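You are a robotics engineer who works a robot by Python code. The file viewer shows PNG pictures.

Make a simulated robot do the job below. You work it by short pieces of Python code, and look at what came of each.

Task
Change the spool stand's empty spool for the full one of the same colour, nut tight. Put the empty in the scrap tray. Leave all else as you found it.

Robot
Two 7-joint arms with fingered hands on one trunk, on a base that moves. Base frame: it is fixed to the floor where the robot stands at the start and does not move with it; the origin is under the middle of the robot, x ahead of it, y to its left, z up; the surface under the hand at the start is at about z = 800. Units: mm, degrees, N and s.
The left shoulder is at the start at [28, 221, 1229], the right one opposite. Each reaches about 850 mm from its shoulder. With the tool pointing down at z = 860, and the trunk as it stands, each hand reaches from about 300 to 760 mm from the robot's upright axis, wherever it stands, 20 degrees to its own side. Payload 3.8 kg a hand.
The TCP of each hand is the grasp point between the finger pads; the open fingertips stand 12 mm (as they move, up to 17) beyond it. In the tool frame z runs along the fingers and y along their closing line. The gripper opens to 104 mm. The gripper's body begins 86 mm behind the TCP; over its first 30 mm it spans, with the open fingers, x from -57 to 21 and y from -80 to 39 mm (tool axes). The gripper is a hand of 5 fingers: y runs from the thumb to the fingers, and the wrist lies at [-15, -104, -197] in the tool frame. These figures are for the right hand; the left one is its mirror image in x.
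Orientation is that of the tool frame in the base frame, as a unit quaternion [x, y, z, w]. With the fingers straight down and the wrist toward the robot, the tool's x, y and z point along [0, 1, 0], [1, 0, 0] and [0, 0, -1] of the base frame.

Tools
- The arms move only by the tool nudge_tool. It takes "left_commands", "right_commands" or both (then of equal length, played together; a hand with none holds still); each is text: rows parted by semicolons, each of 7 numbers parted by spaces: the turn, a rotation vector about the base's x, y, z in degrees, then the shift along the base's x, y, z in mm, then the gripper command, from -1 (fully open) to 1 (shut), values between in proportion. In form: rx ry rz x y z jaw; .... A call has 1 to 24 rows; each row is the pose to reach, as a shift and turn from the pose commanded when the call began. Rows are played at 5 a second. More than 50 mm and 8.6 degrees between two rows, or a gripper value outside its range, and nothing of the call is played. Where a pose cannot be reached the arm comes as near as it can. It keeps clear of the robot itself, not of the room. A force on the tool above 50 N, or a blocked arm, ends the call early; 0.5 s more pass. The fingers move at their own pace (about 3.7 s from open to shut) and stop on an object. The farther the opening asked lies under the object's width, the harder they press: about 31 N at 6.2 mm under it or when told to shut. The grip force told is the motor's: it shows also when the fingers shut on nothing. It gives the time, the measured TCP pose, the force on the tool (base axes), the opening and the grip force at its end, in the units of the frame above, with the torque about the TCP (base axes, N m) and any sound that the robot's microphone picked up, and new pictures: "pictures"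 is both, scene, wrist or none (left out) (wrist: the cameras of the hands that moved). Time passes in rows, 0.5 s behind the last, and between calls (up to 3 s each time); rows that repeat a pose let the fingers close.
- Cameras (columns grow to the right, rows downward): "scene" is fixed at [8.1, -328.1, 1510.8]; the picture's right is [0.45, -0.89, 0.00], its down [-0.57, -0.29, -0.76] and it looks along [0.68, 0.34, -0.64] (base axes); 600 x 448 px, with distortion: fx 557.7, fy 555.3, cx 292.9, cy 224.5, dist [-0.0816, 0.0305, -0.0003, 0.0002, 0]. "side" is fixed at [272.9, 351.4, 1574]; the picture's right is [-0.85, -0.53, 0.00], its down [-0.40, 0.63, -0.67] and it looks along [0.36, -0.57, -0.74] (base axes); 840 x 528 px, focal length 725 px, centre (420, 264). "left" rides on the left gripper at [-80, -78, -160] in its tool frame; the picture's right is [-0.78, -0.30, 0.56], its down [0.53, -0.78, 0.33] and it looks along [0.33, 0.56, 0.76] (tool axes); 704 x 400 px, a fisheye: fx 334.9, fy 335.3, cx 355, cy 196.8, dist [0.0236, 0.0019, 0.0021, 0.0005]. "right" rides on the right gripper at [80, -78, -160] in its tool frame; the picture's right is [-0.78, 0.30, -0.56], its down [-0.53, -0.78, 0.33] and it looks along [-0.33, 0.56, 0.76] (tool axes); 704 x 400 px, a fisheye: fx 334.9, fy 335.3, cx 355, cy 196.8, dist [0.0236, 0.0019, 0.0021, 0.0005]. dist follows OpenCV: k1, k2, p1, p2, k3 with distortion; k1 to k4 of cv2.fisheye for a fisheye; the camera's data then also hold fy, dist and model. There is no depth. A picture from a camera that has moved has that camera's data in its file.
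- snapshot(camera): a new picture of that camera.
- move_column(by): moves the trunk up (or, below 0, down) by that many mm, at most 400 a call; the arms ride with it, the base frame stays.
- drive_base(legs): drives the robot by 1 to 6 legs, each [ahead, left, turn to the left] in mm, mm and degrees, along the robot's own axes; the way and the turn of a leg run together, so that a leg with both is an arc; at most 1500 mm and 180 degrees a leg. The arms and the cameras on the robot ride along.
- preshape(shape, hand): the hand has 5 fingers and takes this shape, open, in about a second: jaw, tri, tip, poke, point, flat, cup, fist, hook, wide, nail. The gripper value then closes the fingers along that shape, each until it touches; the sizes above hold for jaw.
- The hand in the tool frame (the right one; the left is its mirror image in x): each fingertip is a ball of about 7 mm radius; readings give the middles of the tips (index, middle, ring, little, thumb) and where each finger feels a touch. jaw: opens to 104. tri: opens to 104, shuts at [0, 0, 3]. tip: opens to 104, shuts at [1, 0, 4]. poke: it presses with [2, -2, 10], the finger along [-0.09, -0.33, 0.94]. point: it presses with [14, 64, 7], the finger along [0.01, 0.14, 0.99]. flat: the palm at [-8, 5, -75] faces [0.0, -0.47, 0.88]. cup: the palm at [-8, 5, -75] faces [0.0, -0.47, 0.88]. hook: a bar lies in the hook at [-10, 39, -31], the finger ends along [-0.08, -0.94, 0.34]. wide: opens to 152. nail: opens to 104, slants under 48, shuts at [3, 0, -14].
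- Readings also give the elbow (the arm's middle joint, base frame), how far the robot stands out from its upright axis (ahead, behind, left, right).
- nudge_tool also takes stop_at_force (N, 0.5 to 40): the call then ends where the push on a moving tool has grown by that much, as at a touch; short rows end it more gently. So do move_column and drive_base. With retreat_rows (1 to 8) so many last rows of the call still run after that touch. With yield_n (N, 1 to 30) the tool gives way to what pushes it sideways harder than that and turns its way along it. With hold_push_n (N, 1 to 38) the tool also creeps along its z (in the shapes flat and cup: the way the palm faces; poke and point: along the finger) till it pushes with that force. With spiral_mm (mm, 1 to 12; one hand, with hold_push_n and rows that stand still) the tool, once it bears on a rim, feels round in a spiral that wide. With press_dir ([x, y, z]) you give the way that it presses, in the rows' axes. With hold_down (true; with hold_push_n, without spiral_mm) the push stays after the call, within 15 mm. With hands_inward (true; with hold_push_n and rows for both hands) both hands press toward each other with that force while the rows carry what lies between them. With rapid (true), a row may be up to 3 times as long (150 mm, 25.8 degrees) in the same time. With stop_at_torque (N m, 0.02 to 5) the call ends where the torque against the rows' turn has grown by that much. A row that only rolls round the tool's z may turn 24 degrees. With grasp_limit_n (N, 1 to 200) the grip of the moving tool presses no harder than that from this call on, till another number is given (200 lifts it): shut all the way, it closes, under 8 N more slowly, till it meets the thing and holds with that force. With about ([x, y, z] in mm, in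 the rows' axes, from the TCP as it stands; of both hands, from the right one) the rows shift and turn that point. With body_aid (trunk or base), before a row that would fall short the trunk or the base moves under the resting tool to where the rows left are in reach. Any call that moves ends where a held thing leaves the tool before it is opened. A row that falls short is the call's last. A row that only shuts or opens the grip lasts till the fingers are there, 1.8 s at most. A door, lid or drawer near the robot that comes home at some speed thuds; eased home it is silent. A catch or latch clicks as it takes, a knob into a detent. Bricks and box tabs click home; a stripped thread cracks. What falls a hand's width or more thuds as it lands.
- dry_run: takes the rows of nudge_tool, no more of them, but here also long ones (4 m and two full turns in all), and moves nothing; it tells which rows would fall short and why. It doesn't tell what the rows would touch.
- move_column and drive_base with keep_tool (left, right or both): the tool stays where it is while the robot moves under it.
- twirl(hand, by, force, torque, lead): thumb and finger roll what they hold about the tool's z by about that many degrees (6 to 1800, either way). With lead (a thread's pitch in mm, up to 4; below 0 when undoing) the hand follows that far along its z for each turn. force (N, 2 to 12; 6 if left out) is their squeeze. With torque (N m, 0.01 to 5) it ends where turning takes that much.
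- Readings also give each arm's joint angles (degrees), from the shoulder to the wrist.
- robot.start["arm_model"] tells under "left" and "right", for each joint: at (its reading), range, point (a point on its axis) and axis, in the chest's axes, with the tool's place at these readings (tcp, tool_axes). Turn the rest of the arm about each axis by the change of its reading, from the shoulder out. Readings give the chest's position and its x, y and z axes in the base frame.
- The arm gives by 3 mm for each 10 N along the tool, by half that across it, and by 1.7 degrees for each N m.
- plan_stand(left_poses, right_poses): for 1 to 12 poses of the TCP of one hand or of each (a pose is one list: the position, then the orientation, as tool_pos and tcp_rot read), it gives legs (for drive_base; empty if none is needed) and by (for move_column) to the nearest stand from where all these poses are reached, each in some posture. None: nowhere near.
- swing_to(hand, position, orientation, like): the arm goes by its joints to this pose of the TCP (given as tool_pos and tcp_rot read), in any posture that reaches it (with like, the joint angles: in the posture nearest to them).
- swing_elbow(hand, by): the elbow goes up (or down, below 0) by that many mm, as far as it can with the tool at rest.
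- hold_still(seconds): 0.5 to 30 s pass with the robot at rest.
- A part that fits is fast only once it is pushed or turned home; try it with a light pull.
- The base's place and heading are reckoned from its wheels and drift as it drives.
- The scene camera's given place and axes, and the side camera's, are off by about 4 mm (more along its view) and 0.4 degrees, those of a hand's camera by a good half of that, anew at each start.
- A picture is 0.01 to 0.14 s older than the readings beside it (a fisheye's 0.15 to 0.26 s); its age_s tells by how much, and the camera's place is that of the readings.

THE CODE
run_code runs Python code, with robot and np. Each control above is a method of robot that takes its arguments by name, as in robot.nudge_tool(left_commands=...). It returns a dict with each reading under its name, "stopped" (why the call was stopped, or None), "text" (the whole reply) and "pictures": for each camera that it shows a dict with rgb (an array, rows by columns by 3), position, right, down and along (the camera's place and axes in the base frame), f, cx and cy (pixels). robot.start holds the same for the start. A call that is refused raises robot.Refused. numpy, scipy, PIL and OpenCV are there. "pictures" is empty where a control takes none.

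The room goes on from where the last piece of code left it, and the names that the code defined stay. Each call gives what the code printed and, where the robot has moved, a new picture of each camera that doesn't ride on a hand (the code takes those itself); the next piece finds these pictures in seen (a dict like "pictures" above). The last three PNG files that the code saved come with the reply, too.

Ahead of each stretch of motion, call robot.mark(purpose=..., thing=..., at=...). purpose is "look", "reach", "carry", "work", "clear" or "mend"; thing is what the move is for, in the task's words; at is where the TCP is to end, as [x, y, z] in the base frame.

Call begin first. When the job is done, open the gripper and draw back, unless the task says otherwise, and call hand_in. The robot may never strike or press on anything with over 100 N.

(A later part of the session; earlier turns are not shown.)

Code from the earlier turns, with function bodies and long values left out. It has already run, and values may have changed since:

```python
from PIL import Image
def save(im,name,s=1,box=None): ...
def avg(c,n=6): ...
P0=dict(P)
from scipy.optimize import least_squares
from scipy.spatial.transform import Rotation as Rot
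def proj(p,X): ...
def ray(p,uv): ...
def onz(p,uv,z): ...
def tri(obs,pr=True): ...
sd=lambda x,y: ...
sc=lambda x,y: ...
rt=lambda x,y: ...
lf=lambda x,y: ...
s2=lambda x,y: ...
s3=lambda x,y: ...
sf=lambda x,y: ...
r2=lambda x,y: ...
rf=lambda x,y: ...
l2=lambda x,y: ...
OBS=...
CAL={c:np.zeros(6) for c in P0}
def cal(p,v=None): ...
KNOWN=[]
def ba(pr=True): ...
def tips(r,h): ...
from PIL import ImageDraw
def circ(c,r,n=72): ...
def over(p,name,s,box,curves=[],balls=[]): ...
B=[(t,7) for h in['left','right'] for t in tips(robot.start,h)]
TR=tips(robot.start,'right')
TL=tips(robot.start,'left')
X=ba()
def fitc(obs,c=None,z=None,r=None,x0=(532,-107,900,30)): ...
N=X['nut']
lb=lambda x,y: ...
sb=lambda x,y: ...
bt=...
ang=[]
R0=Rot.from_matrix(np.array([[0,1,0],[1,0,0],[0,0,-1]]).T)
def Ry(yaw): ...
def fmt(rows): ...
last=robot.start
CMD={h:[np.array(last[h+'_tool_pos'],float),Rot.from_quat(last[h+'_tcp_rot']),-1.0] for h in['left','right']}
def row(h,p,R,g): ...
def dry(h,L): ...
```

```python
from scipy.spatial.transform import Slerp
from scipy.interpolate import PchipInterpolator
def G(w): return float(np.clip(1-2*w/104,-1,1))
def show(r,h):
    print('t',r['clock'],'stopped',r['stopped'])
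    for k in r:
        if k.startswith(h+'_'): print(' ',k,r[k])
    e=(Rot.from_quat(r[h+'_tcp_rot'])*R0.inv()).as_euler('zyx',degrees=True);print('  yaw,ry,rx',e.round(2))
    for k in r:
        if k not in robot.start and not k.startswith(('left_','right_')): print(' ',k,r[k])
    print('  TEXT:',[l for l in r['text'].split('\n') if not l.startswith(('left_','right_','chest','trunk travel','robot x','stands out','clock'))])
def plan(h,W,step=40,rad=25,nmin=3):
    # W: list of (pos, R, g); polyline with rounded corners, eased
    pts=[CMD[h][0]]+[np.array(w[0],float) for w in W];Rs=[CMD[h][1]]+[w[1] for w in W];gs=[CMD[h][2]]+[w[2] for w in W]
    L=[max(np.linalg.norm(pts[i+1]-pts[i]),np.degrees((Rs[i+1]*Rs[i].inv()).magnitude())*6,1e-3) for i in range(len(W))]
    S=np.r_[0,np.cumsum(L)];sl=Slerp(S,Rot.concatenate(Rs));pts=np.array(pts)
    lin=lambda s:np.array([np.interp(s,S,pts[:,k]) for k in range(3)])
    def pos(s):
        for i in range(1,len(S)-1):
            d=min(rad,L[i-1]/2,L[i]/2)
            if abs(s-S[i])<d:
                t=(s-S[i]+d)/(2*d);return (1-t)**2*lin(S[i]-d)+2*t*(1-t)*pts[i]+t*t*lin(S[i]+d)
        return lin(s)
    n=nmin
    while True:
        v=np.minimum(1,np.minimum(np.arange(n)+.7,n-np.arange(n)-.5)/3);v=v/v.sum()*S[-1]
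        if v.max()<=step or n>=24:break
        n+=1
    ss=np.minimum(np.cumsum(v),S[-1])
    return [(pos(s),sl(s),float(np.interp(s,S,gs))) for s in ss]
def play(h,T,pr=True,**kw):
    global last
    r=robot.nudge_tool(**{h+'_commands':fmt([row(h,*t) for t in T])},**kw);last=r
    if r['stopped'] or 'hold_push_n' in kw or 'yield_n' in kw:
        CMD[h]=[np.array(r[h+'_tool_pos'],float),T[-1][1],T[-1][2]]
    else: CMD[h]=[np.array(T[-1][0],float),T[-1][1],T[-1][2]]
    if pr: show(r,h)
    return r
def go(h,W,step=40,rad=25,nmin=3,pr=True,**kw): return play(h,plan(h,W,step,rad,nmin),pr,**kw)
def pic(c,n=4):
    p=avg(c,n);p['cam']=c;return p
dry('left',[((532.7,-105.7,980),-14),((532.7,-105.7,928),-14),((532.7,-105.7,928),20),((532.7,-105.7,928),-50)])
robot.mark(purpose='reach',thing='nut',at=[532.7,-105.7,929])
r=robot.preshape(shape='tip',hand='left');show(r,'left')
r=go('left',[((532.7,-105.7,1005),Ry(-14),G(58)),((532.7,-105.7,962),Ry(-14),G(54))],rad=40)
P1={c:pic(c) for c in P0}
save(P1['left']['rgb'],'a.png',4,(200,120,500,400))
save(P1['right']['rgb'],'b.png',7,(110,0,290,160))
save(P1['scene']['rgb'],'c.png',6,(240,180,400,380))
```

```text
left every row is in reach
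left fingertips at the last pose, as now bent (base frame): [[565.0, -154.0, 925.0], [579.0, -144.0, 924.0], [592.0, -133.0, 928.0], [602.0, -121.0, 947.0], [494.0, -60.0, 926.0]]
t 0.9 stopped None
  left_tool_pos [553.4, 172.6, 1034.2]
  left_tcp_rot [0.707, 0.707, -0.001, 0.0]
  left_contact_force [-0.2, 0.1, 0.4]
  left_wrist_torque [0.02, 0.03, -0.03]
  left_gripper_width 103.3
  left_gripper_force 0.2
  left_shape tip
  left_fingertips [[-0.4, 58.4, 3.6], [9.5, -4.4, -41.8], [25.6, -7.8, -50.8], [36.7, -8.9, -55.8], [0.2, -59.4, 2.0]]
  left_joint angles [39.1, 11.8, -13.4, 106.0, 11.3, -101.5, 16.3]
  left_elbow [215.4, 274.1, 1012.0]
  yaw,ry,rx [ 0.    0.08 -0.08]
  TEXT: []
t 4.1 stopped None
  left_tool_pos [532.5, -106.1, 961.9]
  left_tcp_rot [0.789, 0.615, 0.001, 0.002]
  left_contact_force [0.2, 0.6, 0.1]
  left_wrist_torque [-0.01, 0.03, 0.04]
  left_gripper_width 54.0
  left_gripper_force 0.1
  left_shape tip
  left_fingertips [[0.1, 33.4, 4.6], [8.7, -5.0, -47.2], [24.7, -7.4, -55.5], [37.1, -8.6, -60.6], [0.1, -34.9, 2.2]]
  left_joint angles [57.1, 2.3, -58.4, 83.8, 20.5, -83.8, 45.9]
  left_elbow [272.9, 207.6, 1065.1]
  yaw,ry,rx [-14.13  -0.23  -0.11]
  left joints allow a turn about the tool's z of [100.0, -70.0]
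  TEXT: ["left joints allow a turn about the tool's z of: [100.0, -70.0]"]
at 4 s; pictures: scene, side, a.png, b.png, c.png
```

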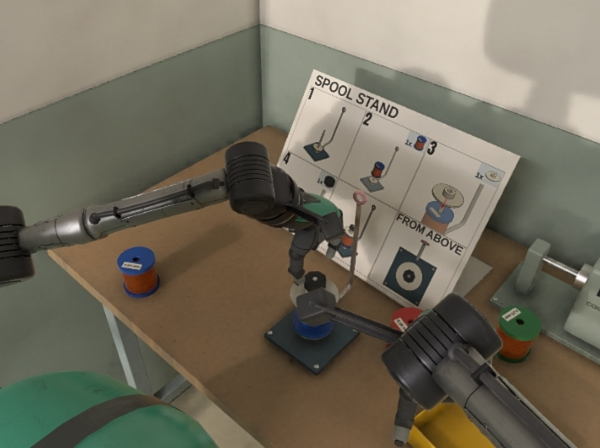

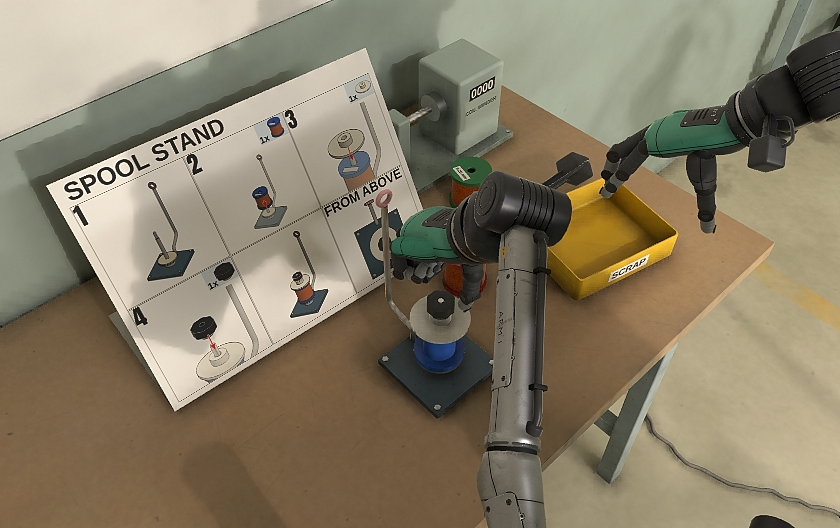

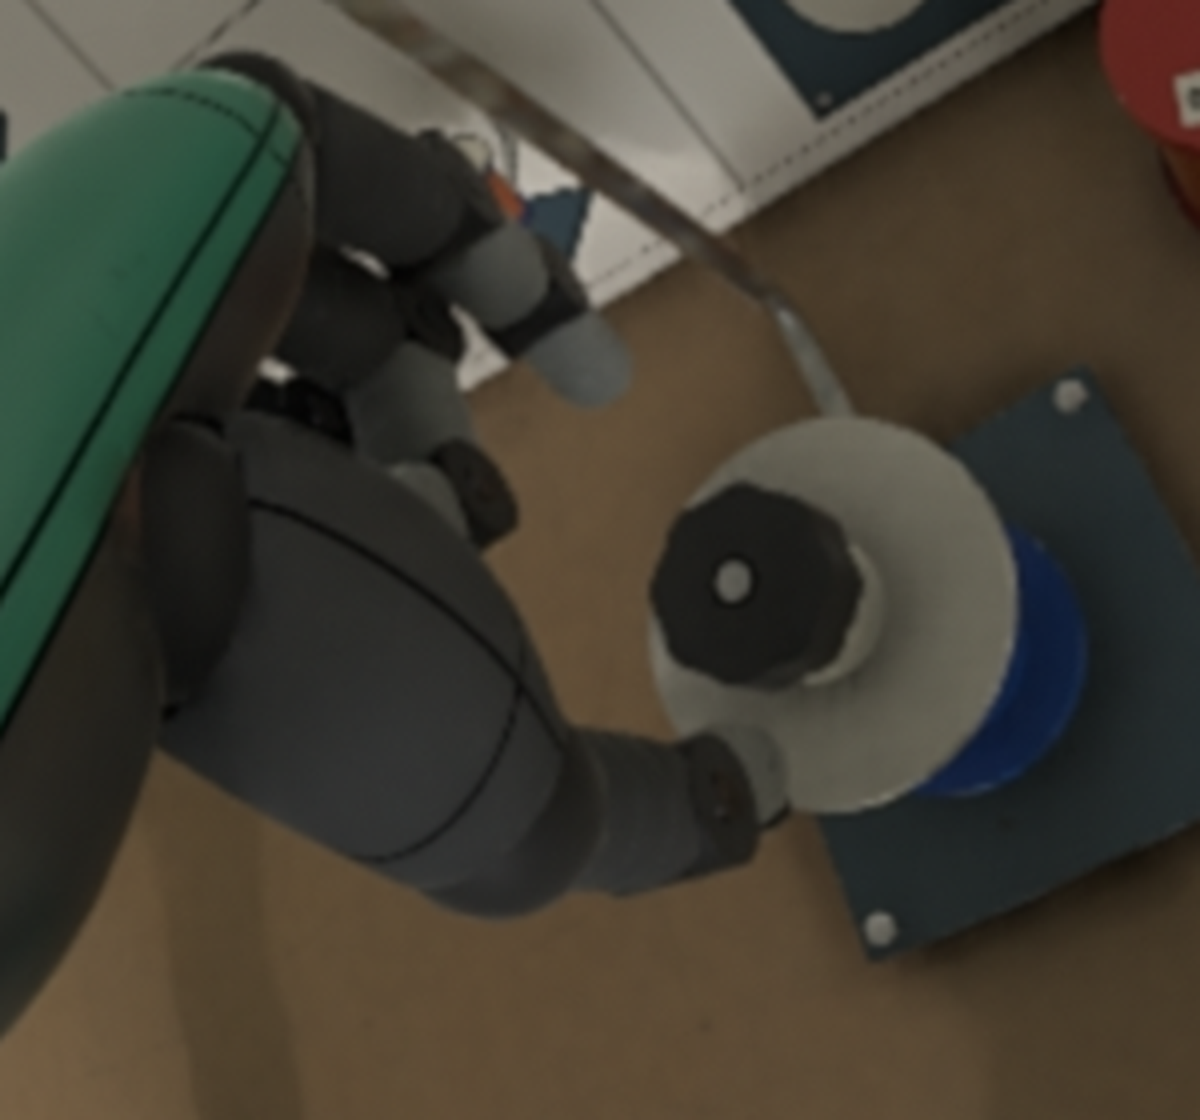

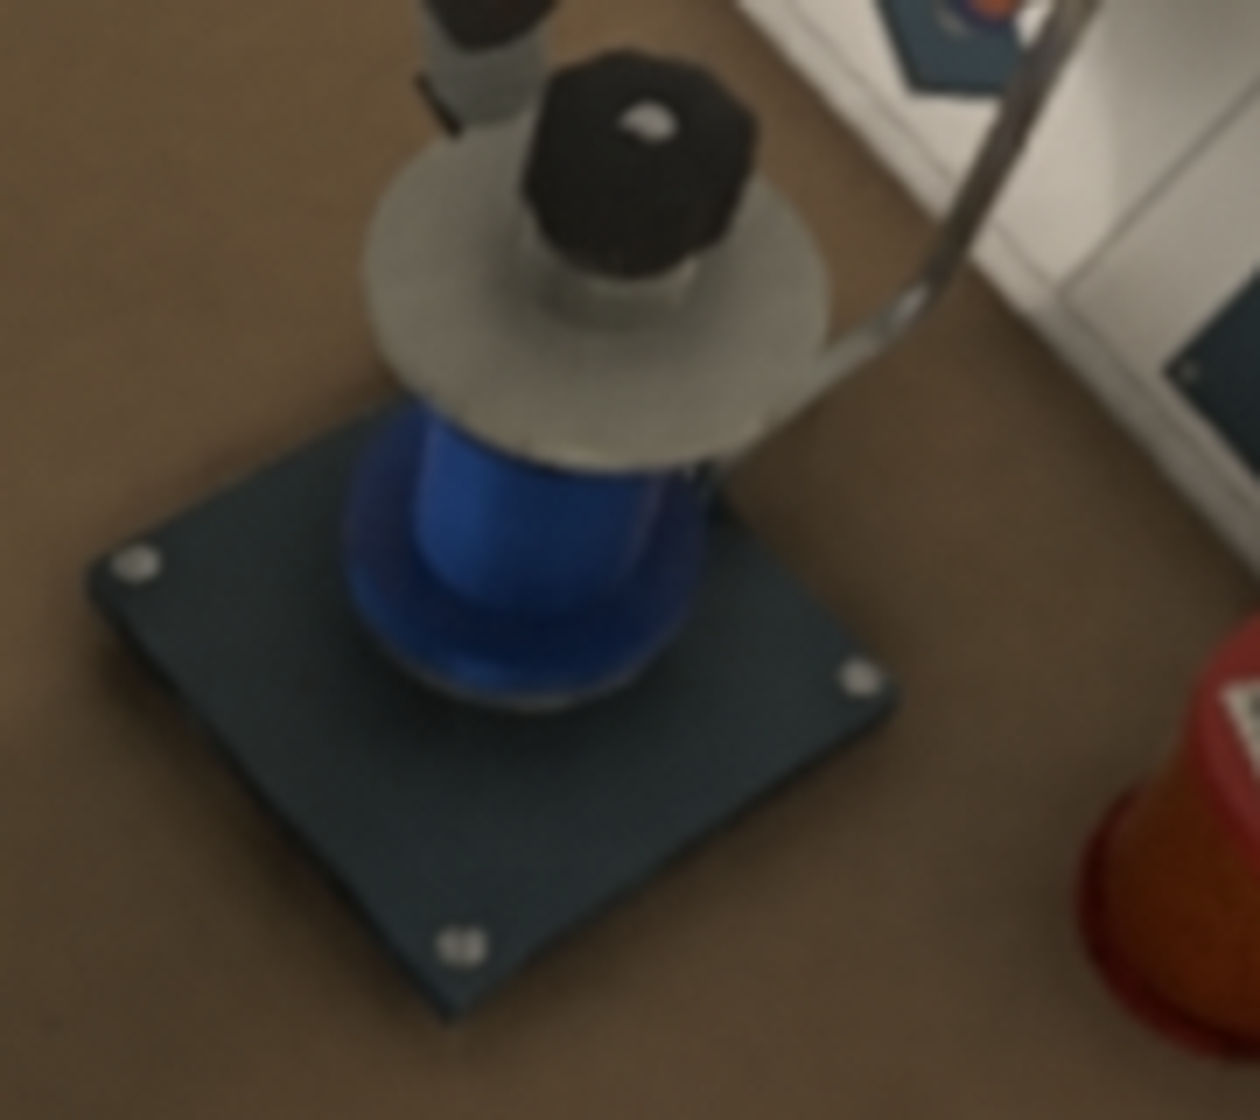

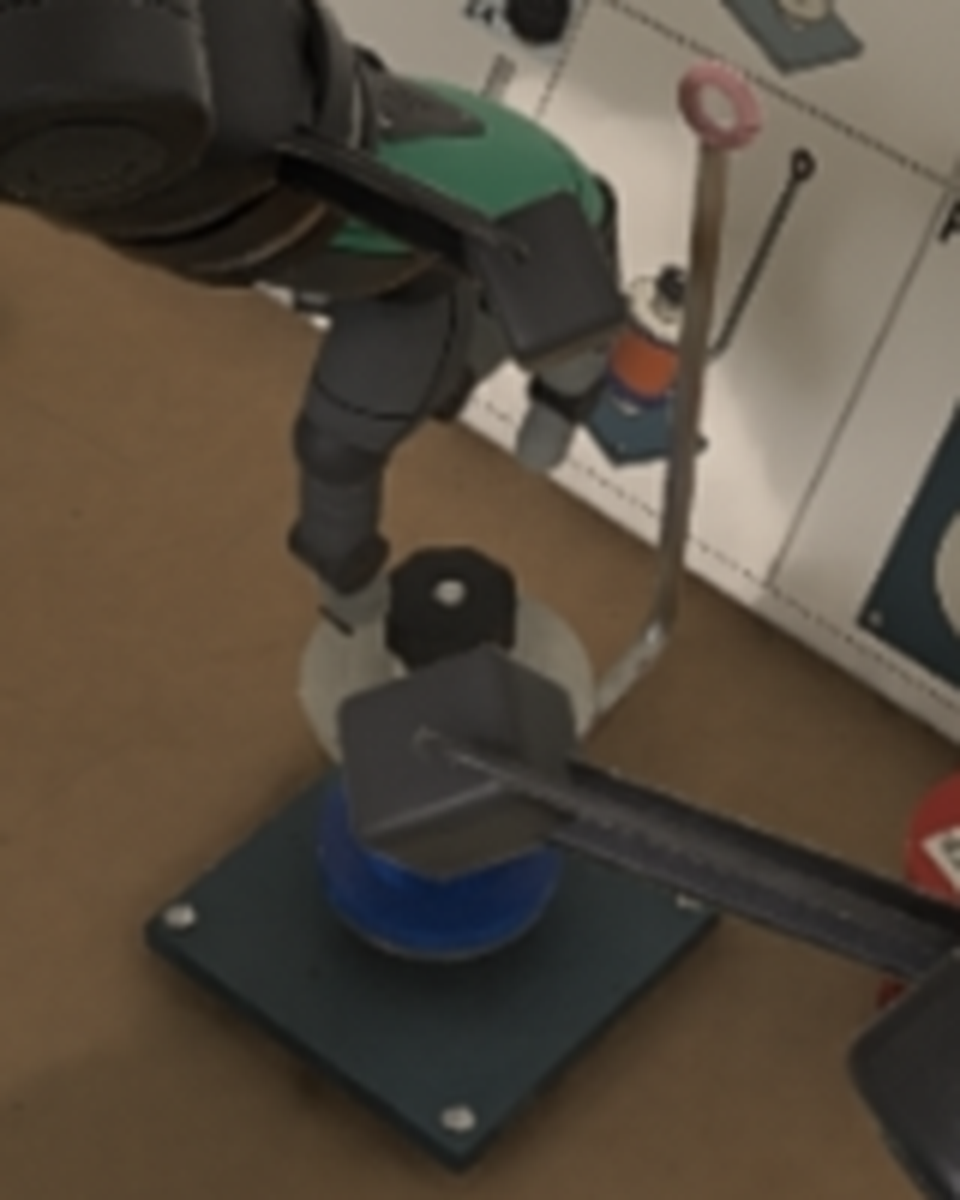

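```python
l3=lambda x,y:(P1['left'],(200+x/4,120+y/4))
OBS['nut'].append(l3(734,581));OBS['b1'].append(l3(880,929));OBS['b4'].append(l3(1069,395));OBS['pc'].append(l3(825,99))
print(proj(cal(P1['left']),[X['nut'],X['b1'],X['b4'],X['pc']])*4-[800,480])
TL=tips(last,'left')
KNOWN+= [(l3(592,367),TL[0],2),(l3(745,768),TL[4],2),((P1['scene'],(240+541/6,180+447/6)),TL[0],.6)]
X=ba();N=X['nut']
B=[(t,6.3) for t in TL[[0,4]]]
cv=[circ([N[0],N[1],z],r) for z,r in[(N[2],17),(N[2],3),(N[2]-14,17),(N[2]-32,36),(N[2]-32,13),(N[2]-99,31.5)]]
over(P1['left'],'a.png',7,(320,190,490,340),cv,B)
over(P1['side'],'b.png',8,(380,230,500,390),cv,B)
```

```text
[[ 746.64940789  579.4979256 ]
 [ 887.06294617  923.04650181]
 [1075.1007856   394.03007384]
 [ 828.27246359   97.06217489]]
21.156946607678158 {'scene': array([ 1.5 , -0.75,  4.58,  0.17,  0.25, -0.46]), 'side': array([ 0.66, -0.7 ,  0.31, -0.  ,  0.03, -0.19]), 'left': array([ 1.04,  2.  ,  0.51,  0.14, -0.05,  0.13]), 'right': array([-1.38, -1.2 ,  2.21, -0.1 , -0.21,  0.32])}
nut [ 531.8 -105.5  935.5] [0.7 0.5 0.9] [0.0, 0.2, 0.2, 0.3]
b1 [498.  -47.4 816.5] [0.7 0.6 1.1] [0.1, 0.2, 0.2, 0.2, 0.5]
b2 [ 473.4 -139.3  816.5] [0.7 0.6 1.1] [0.3, 0.1, 0.2]
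b3 [590.1 -72.  816.5] [0.9 0.7 1.1] [0.1, 0.3]
b4 [ 565.5 -163.8  816.5] [0.9 0.6 1.1] [0.3, 0.2, 0.1]
ring [ 622.8 -129.8 1028.9] [1.  0.7 1. ] [0.1, 0.1]
red [ 575.5 -248.1  866.8] [1.1 0.8 1.4] [0.0, 0.0]
green [ 651.2 -393.3  867.4] [1.3 1.1 1.5] [0.1, 0.2, 0.1]
blue [496.1 205.7 866.7] [0.9 0.9 1.7] [0.0, 0.0]
pBL [764.5 123.3 808.7] [2.4 1.1 2.7] [0.2, 0.1]
pBR [ 636.5 -272.3  810.6] [3.9 7.  8.2] [0.0, 0.0]
pTL [ 905.    77.7 1067.7] [2.1 1.  1.5] [0.3, 0.1]
pTR [ 778.9 -319.8 1067.3] [1.5 1.  1.2] [0.0, 0.0]
pX1 [786.1 -32.2 928.6] [1.6 0.8 1.5] [0.2, 0.2, 0.2]
pX2 [ 746.  -159.9  928. ] [1.4 0.8 1.4] [0.0, 0.0]
pa [ 708.6 -184.4  878.9] [1.2 0.8 1.3] [0.4, 0.1, 0.1, 0.3]
pb [ 688.9 -245.1  880.2] [1.3 0.8 1.4] [0.1, 0.2, 0.2]
pc [ 678.2 -174.8  824. ] [1.3 0.7 1.5] [0.2, 0.2, 1.1, 0.2]
pd [ 658.3 -235.4  824.3] [1.3 0.8 1.5] [0.1, 0.2, 0.3]
trayFL [ 429.  -296.7  850.1] [1.  1.1 2.2] [0.8, 0.4]
lab [ 402.1 -342.4  834.7] [0.9 1.4 2.3] [0.4, 0.3]
wb [ 743.2 -351.9  809.4] [4.3 1.2 3.8] [0.4, 0.4]
pn [777.3  40.8 872.6] [1.6 0.8 1.7] [0.3, 0.3, 0.1]
at 4 s; pictures: a.png, b.png
```

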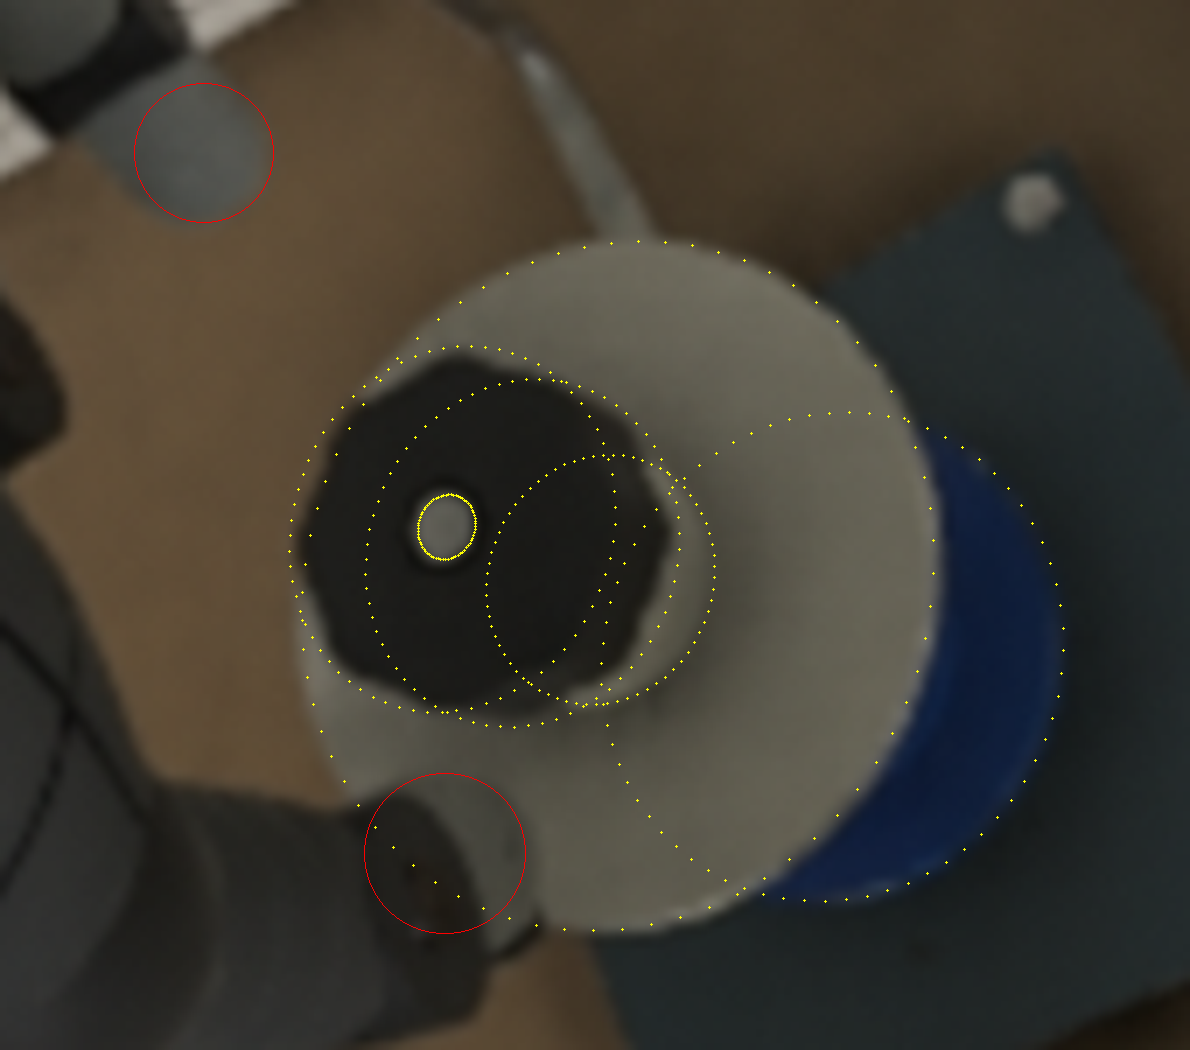

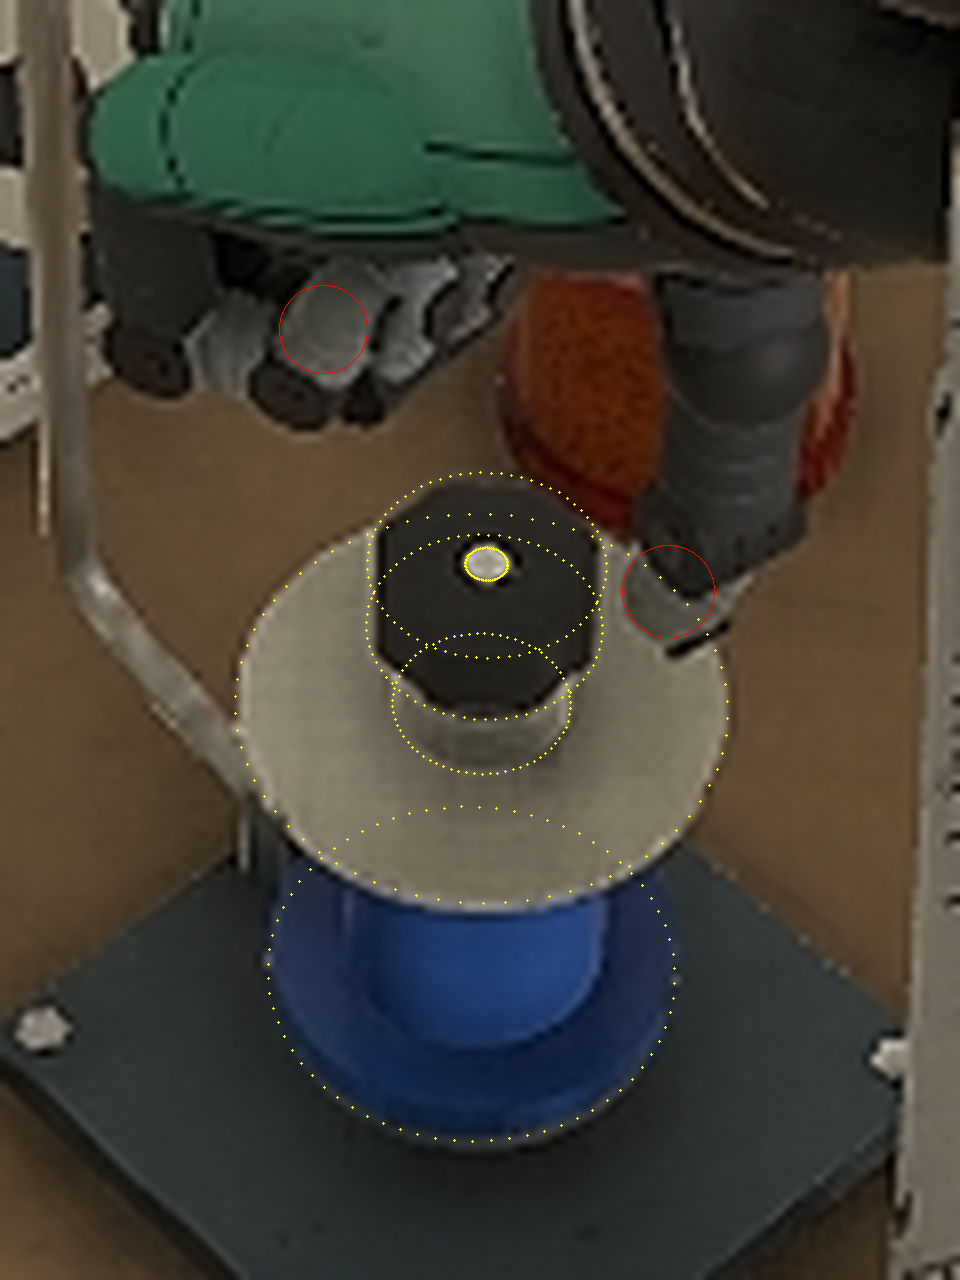

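```python
robot.mark(purpose='reach',thing='nut',at=[532.1,-105.3,931])
r=go('left',[((532.1,-105.3,931),Ry(-14),G(40))],step=12)
P2={c:pic(c) for c in P0}
robot.mark(purpose='work',thing='nut',at=[532.1,-105.3,933])
r=robot.twirl(hand='left',by=-360,force=8,lead=-1.5);last=r;show(r,'left')
P3={c:pic(c) for c in P0}
def pair(ps,name,s,box):
    save(np.concatenate([p['rgb'][box[1]:box[3],box[0]:box[2]] for p in ps],1),name,s)
pair([P2['left'],P3['left']],'a.png',5,(280,180,440,340))
pair([P2['right'],P3['right']],'b.png',8,(150,0,250,80))
pair([P2['side'],P3['side']],'c.png',8,(395,260,485,350))
```

```text
t 5.3 stopped None
  left_tool_pos [531.3, -104.3, 929.9]
  left_tcp_rot [0.789, 0.615, 0.001, 0.002]
  left_contact_force [-0.5, 0.2, 0.0]
  left_wrist_torque [-0.02, 0.0, 0.03]
  left_gripper_width 38.5
  left_gripper_force 0.0
  left_shape tip
  left_fingertips [[0.1, 28.3, 4.4], [8.7, -5.0, -47.2], [24.7, -7.4, -55.5], [35.6, -9.3, -61.8], [0.1, -28.4, 3.2]]
  left_joint angles [54.5, 2.8, -59.8, 82.5, 18.6, -80.4, 46.5]
  left_elbow [266.8, 211.1, 1056.8]
  yaw,ry,rx [-14.13  -0.23  -0.11]
  left joints allow a turn about the tool's z of [100.0, -60.0]
  TEXT: ["left joints allow a turn about the tool's z of: [100.0, -60.0]"]
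t 50.3 stopped None
  left_tool_pos [533.9, -105.2, 930.2]
  left_tcp_rot [0.785, 0.619, -0.009, 0.005]
  left_contact_force [-0.3, 0.5, -0.2]
  left_mean force [-0.19, 0.02, -0.45]
  left_wrist_torque [-0.01, 0.0, -0.03]
  left_gripper_width 40.7
  left_gripper_force 0.0
  left_shape tip
  left_fingertips [[0.4, 27.9, 4.2], [8.9, -3.8, -48.1], [25.1, -8.5, -57.0], [37.0, -8.1, -62.1], [0.4, -28.6, 3.2]]
  left_joint angles [52.0, 0.9, -55.9, 81.5, 16.0, -80.7, 44.1]
  left_elbow [257.7, 203.2, 1050.5]
  yaw,ry,rx [-13.48   0.46  -1.09]
  fingers rolled -360.0
  strokes 5
  TEXT: ['fingers rolled: -360.0', 'strokes: 5']
at 50 s; pictures: scene, side, a.png, b.png, c.png
```

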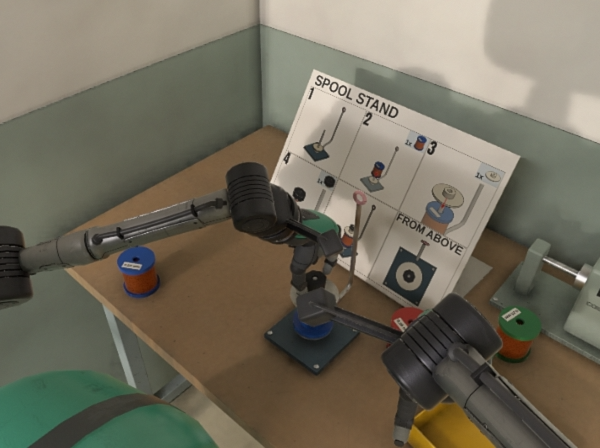

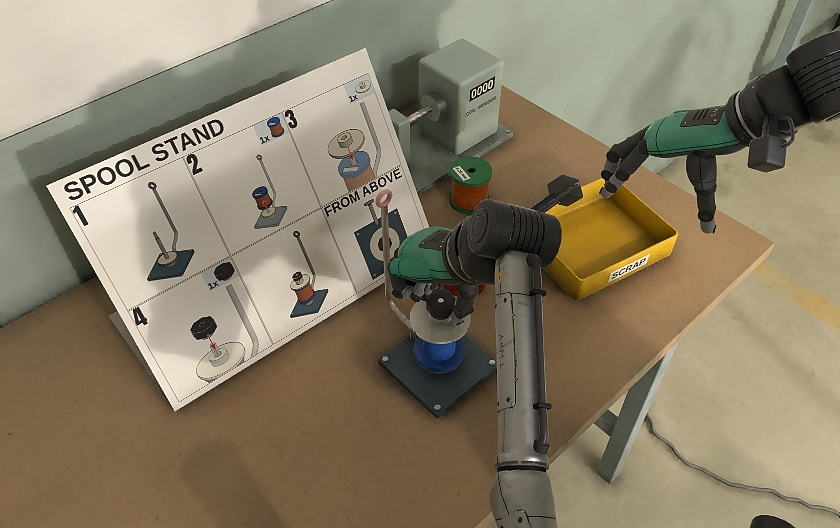

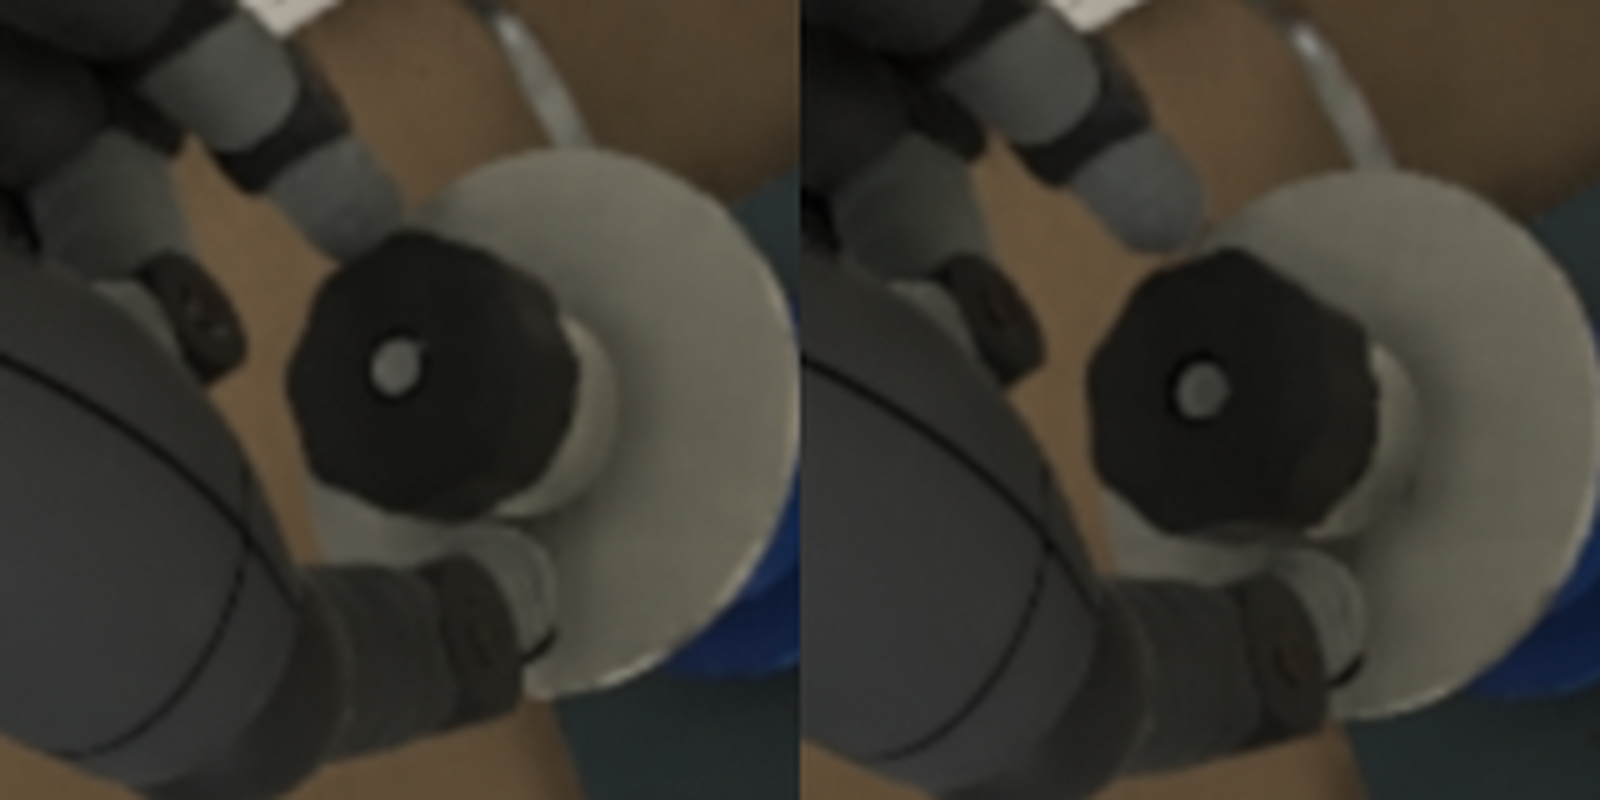

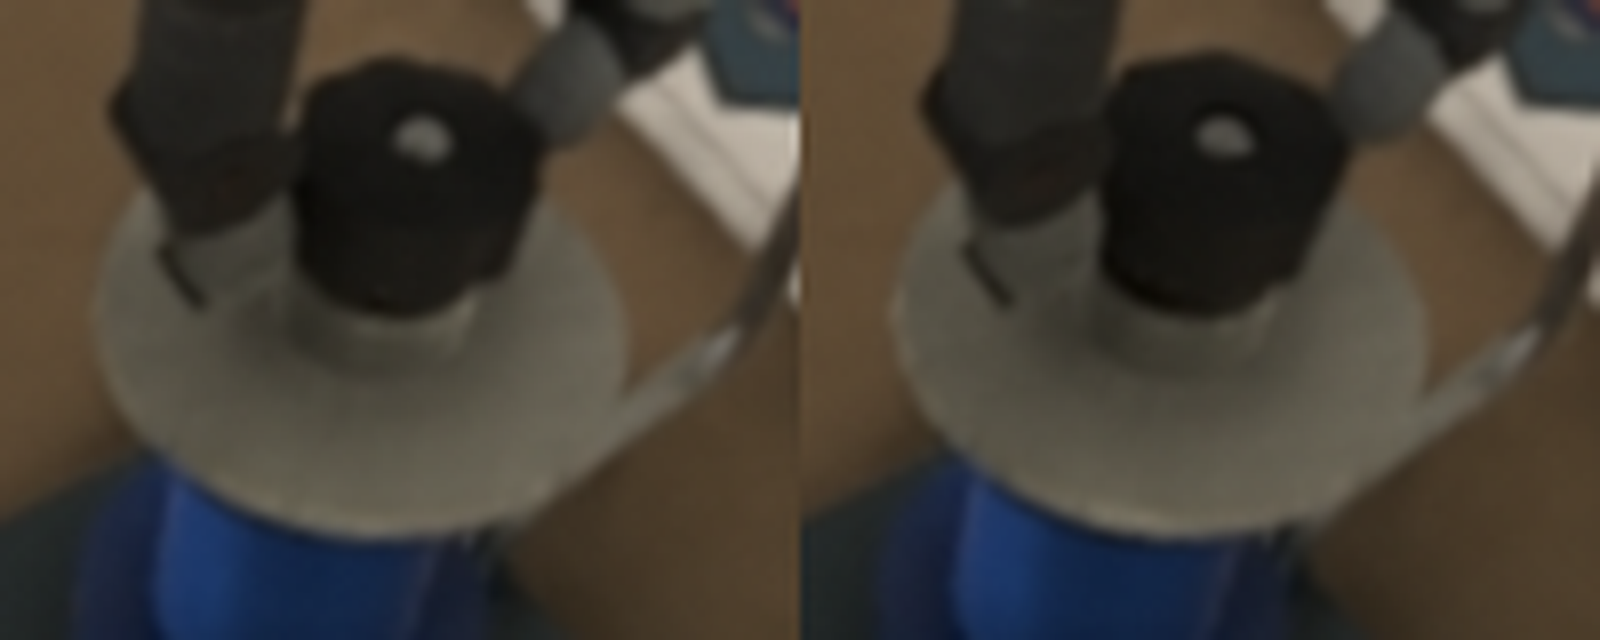

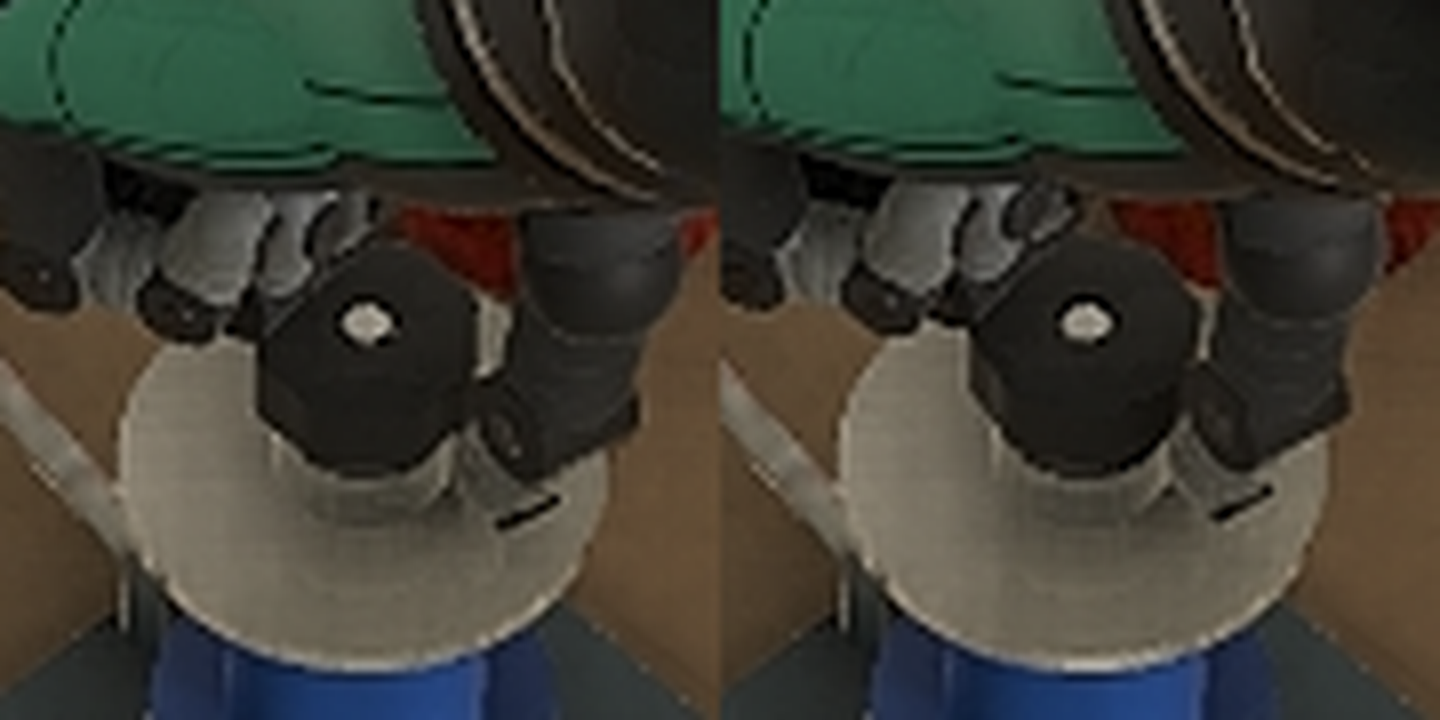

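```python
robot.mark(purpose='work',thing='nut',at=[532.1,-105.3,935])
r=robot.twirl(hand='left',by=-1080,force=8,lead=-1.0);last=r;show(r,'left')
P4={c:pic(c) for c in P0}
pair([P3['left'],P4['left']],'a.png',5,(280,180,440,340))
pair([P3['right'],P4['right']],'b.png',8,(150,0,250,80))
pair([P3['side'],P4['side']],'c.png',8,(395,260,485,350))
```

```text
t 117.0 stopped None
  left_tool_pos [533.8, -104.0, 930.4]
  left_tcp_rot [0.447, 0.895, -0.007, -0.001]
  left_contact_force [-0.2, 0.0, 0.8]
  left_mean force [0.26, 0.1, -0.08]
  left_wrist_torque [0.04, -0.01, -0.03]
  left_gripper_width 34.6
  left_gripper_force 0.1
  left_shape tip
  left_fingertips [[-0.1, 25.9, 4.6], [9.0, -3.6, -46.7], [25.1, -8.5, -57.0], [37.0, -8.1, -62.1], [0.1, -27.1, 3.7]]
  left_joint angles [71.4, -10.3, -77.7, 60.0, 27.4, -100.1, 100.4]
  left_elbow [293.5, 136.6, 1129.0]
  yaw,ry,rx [36.92  0.46 -0.67]
  fingers rolled -590.0
  strokes 7
  TEXT: ['fingers rolled: -590.0', 'strokes: 7']
at 117 s; pictures: scene, side, a.png, b.png, c.png
```

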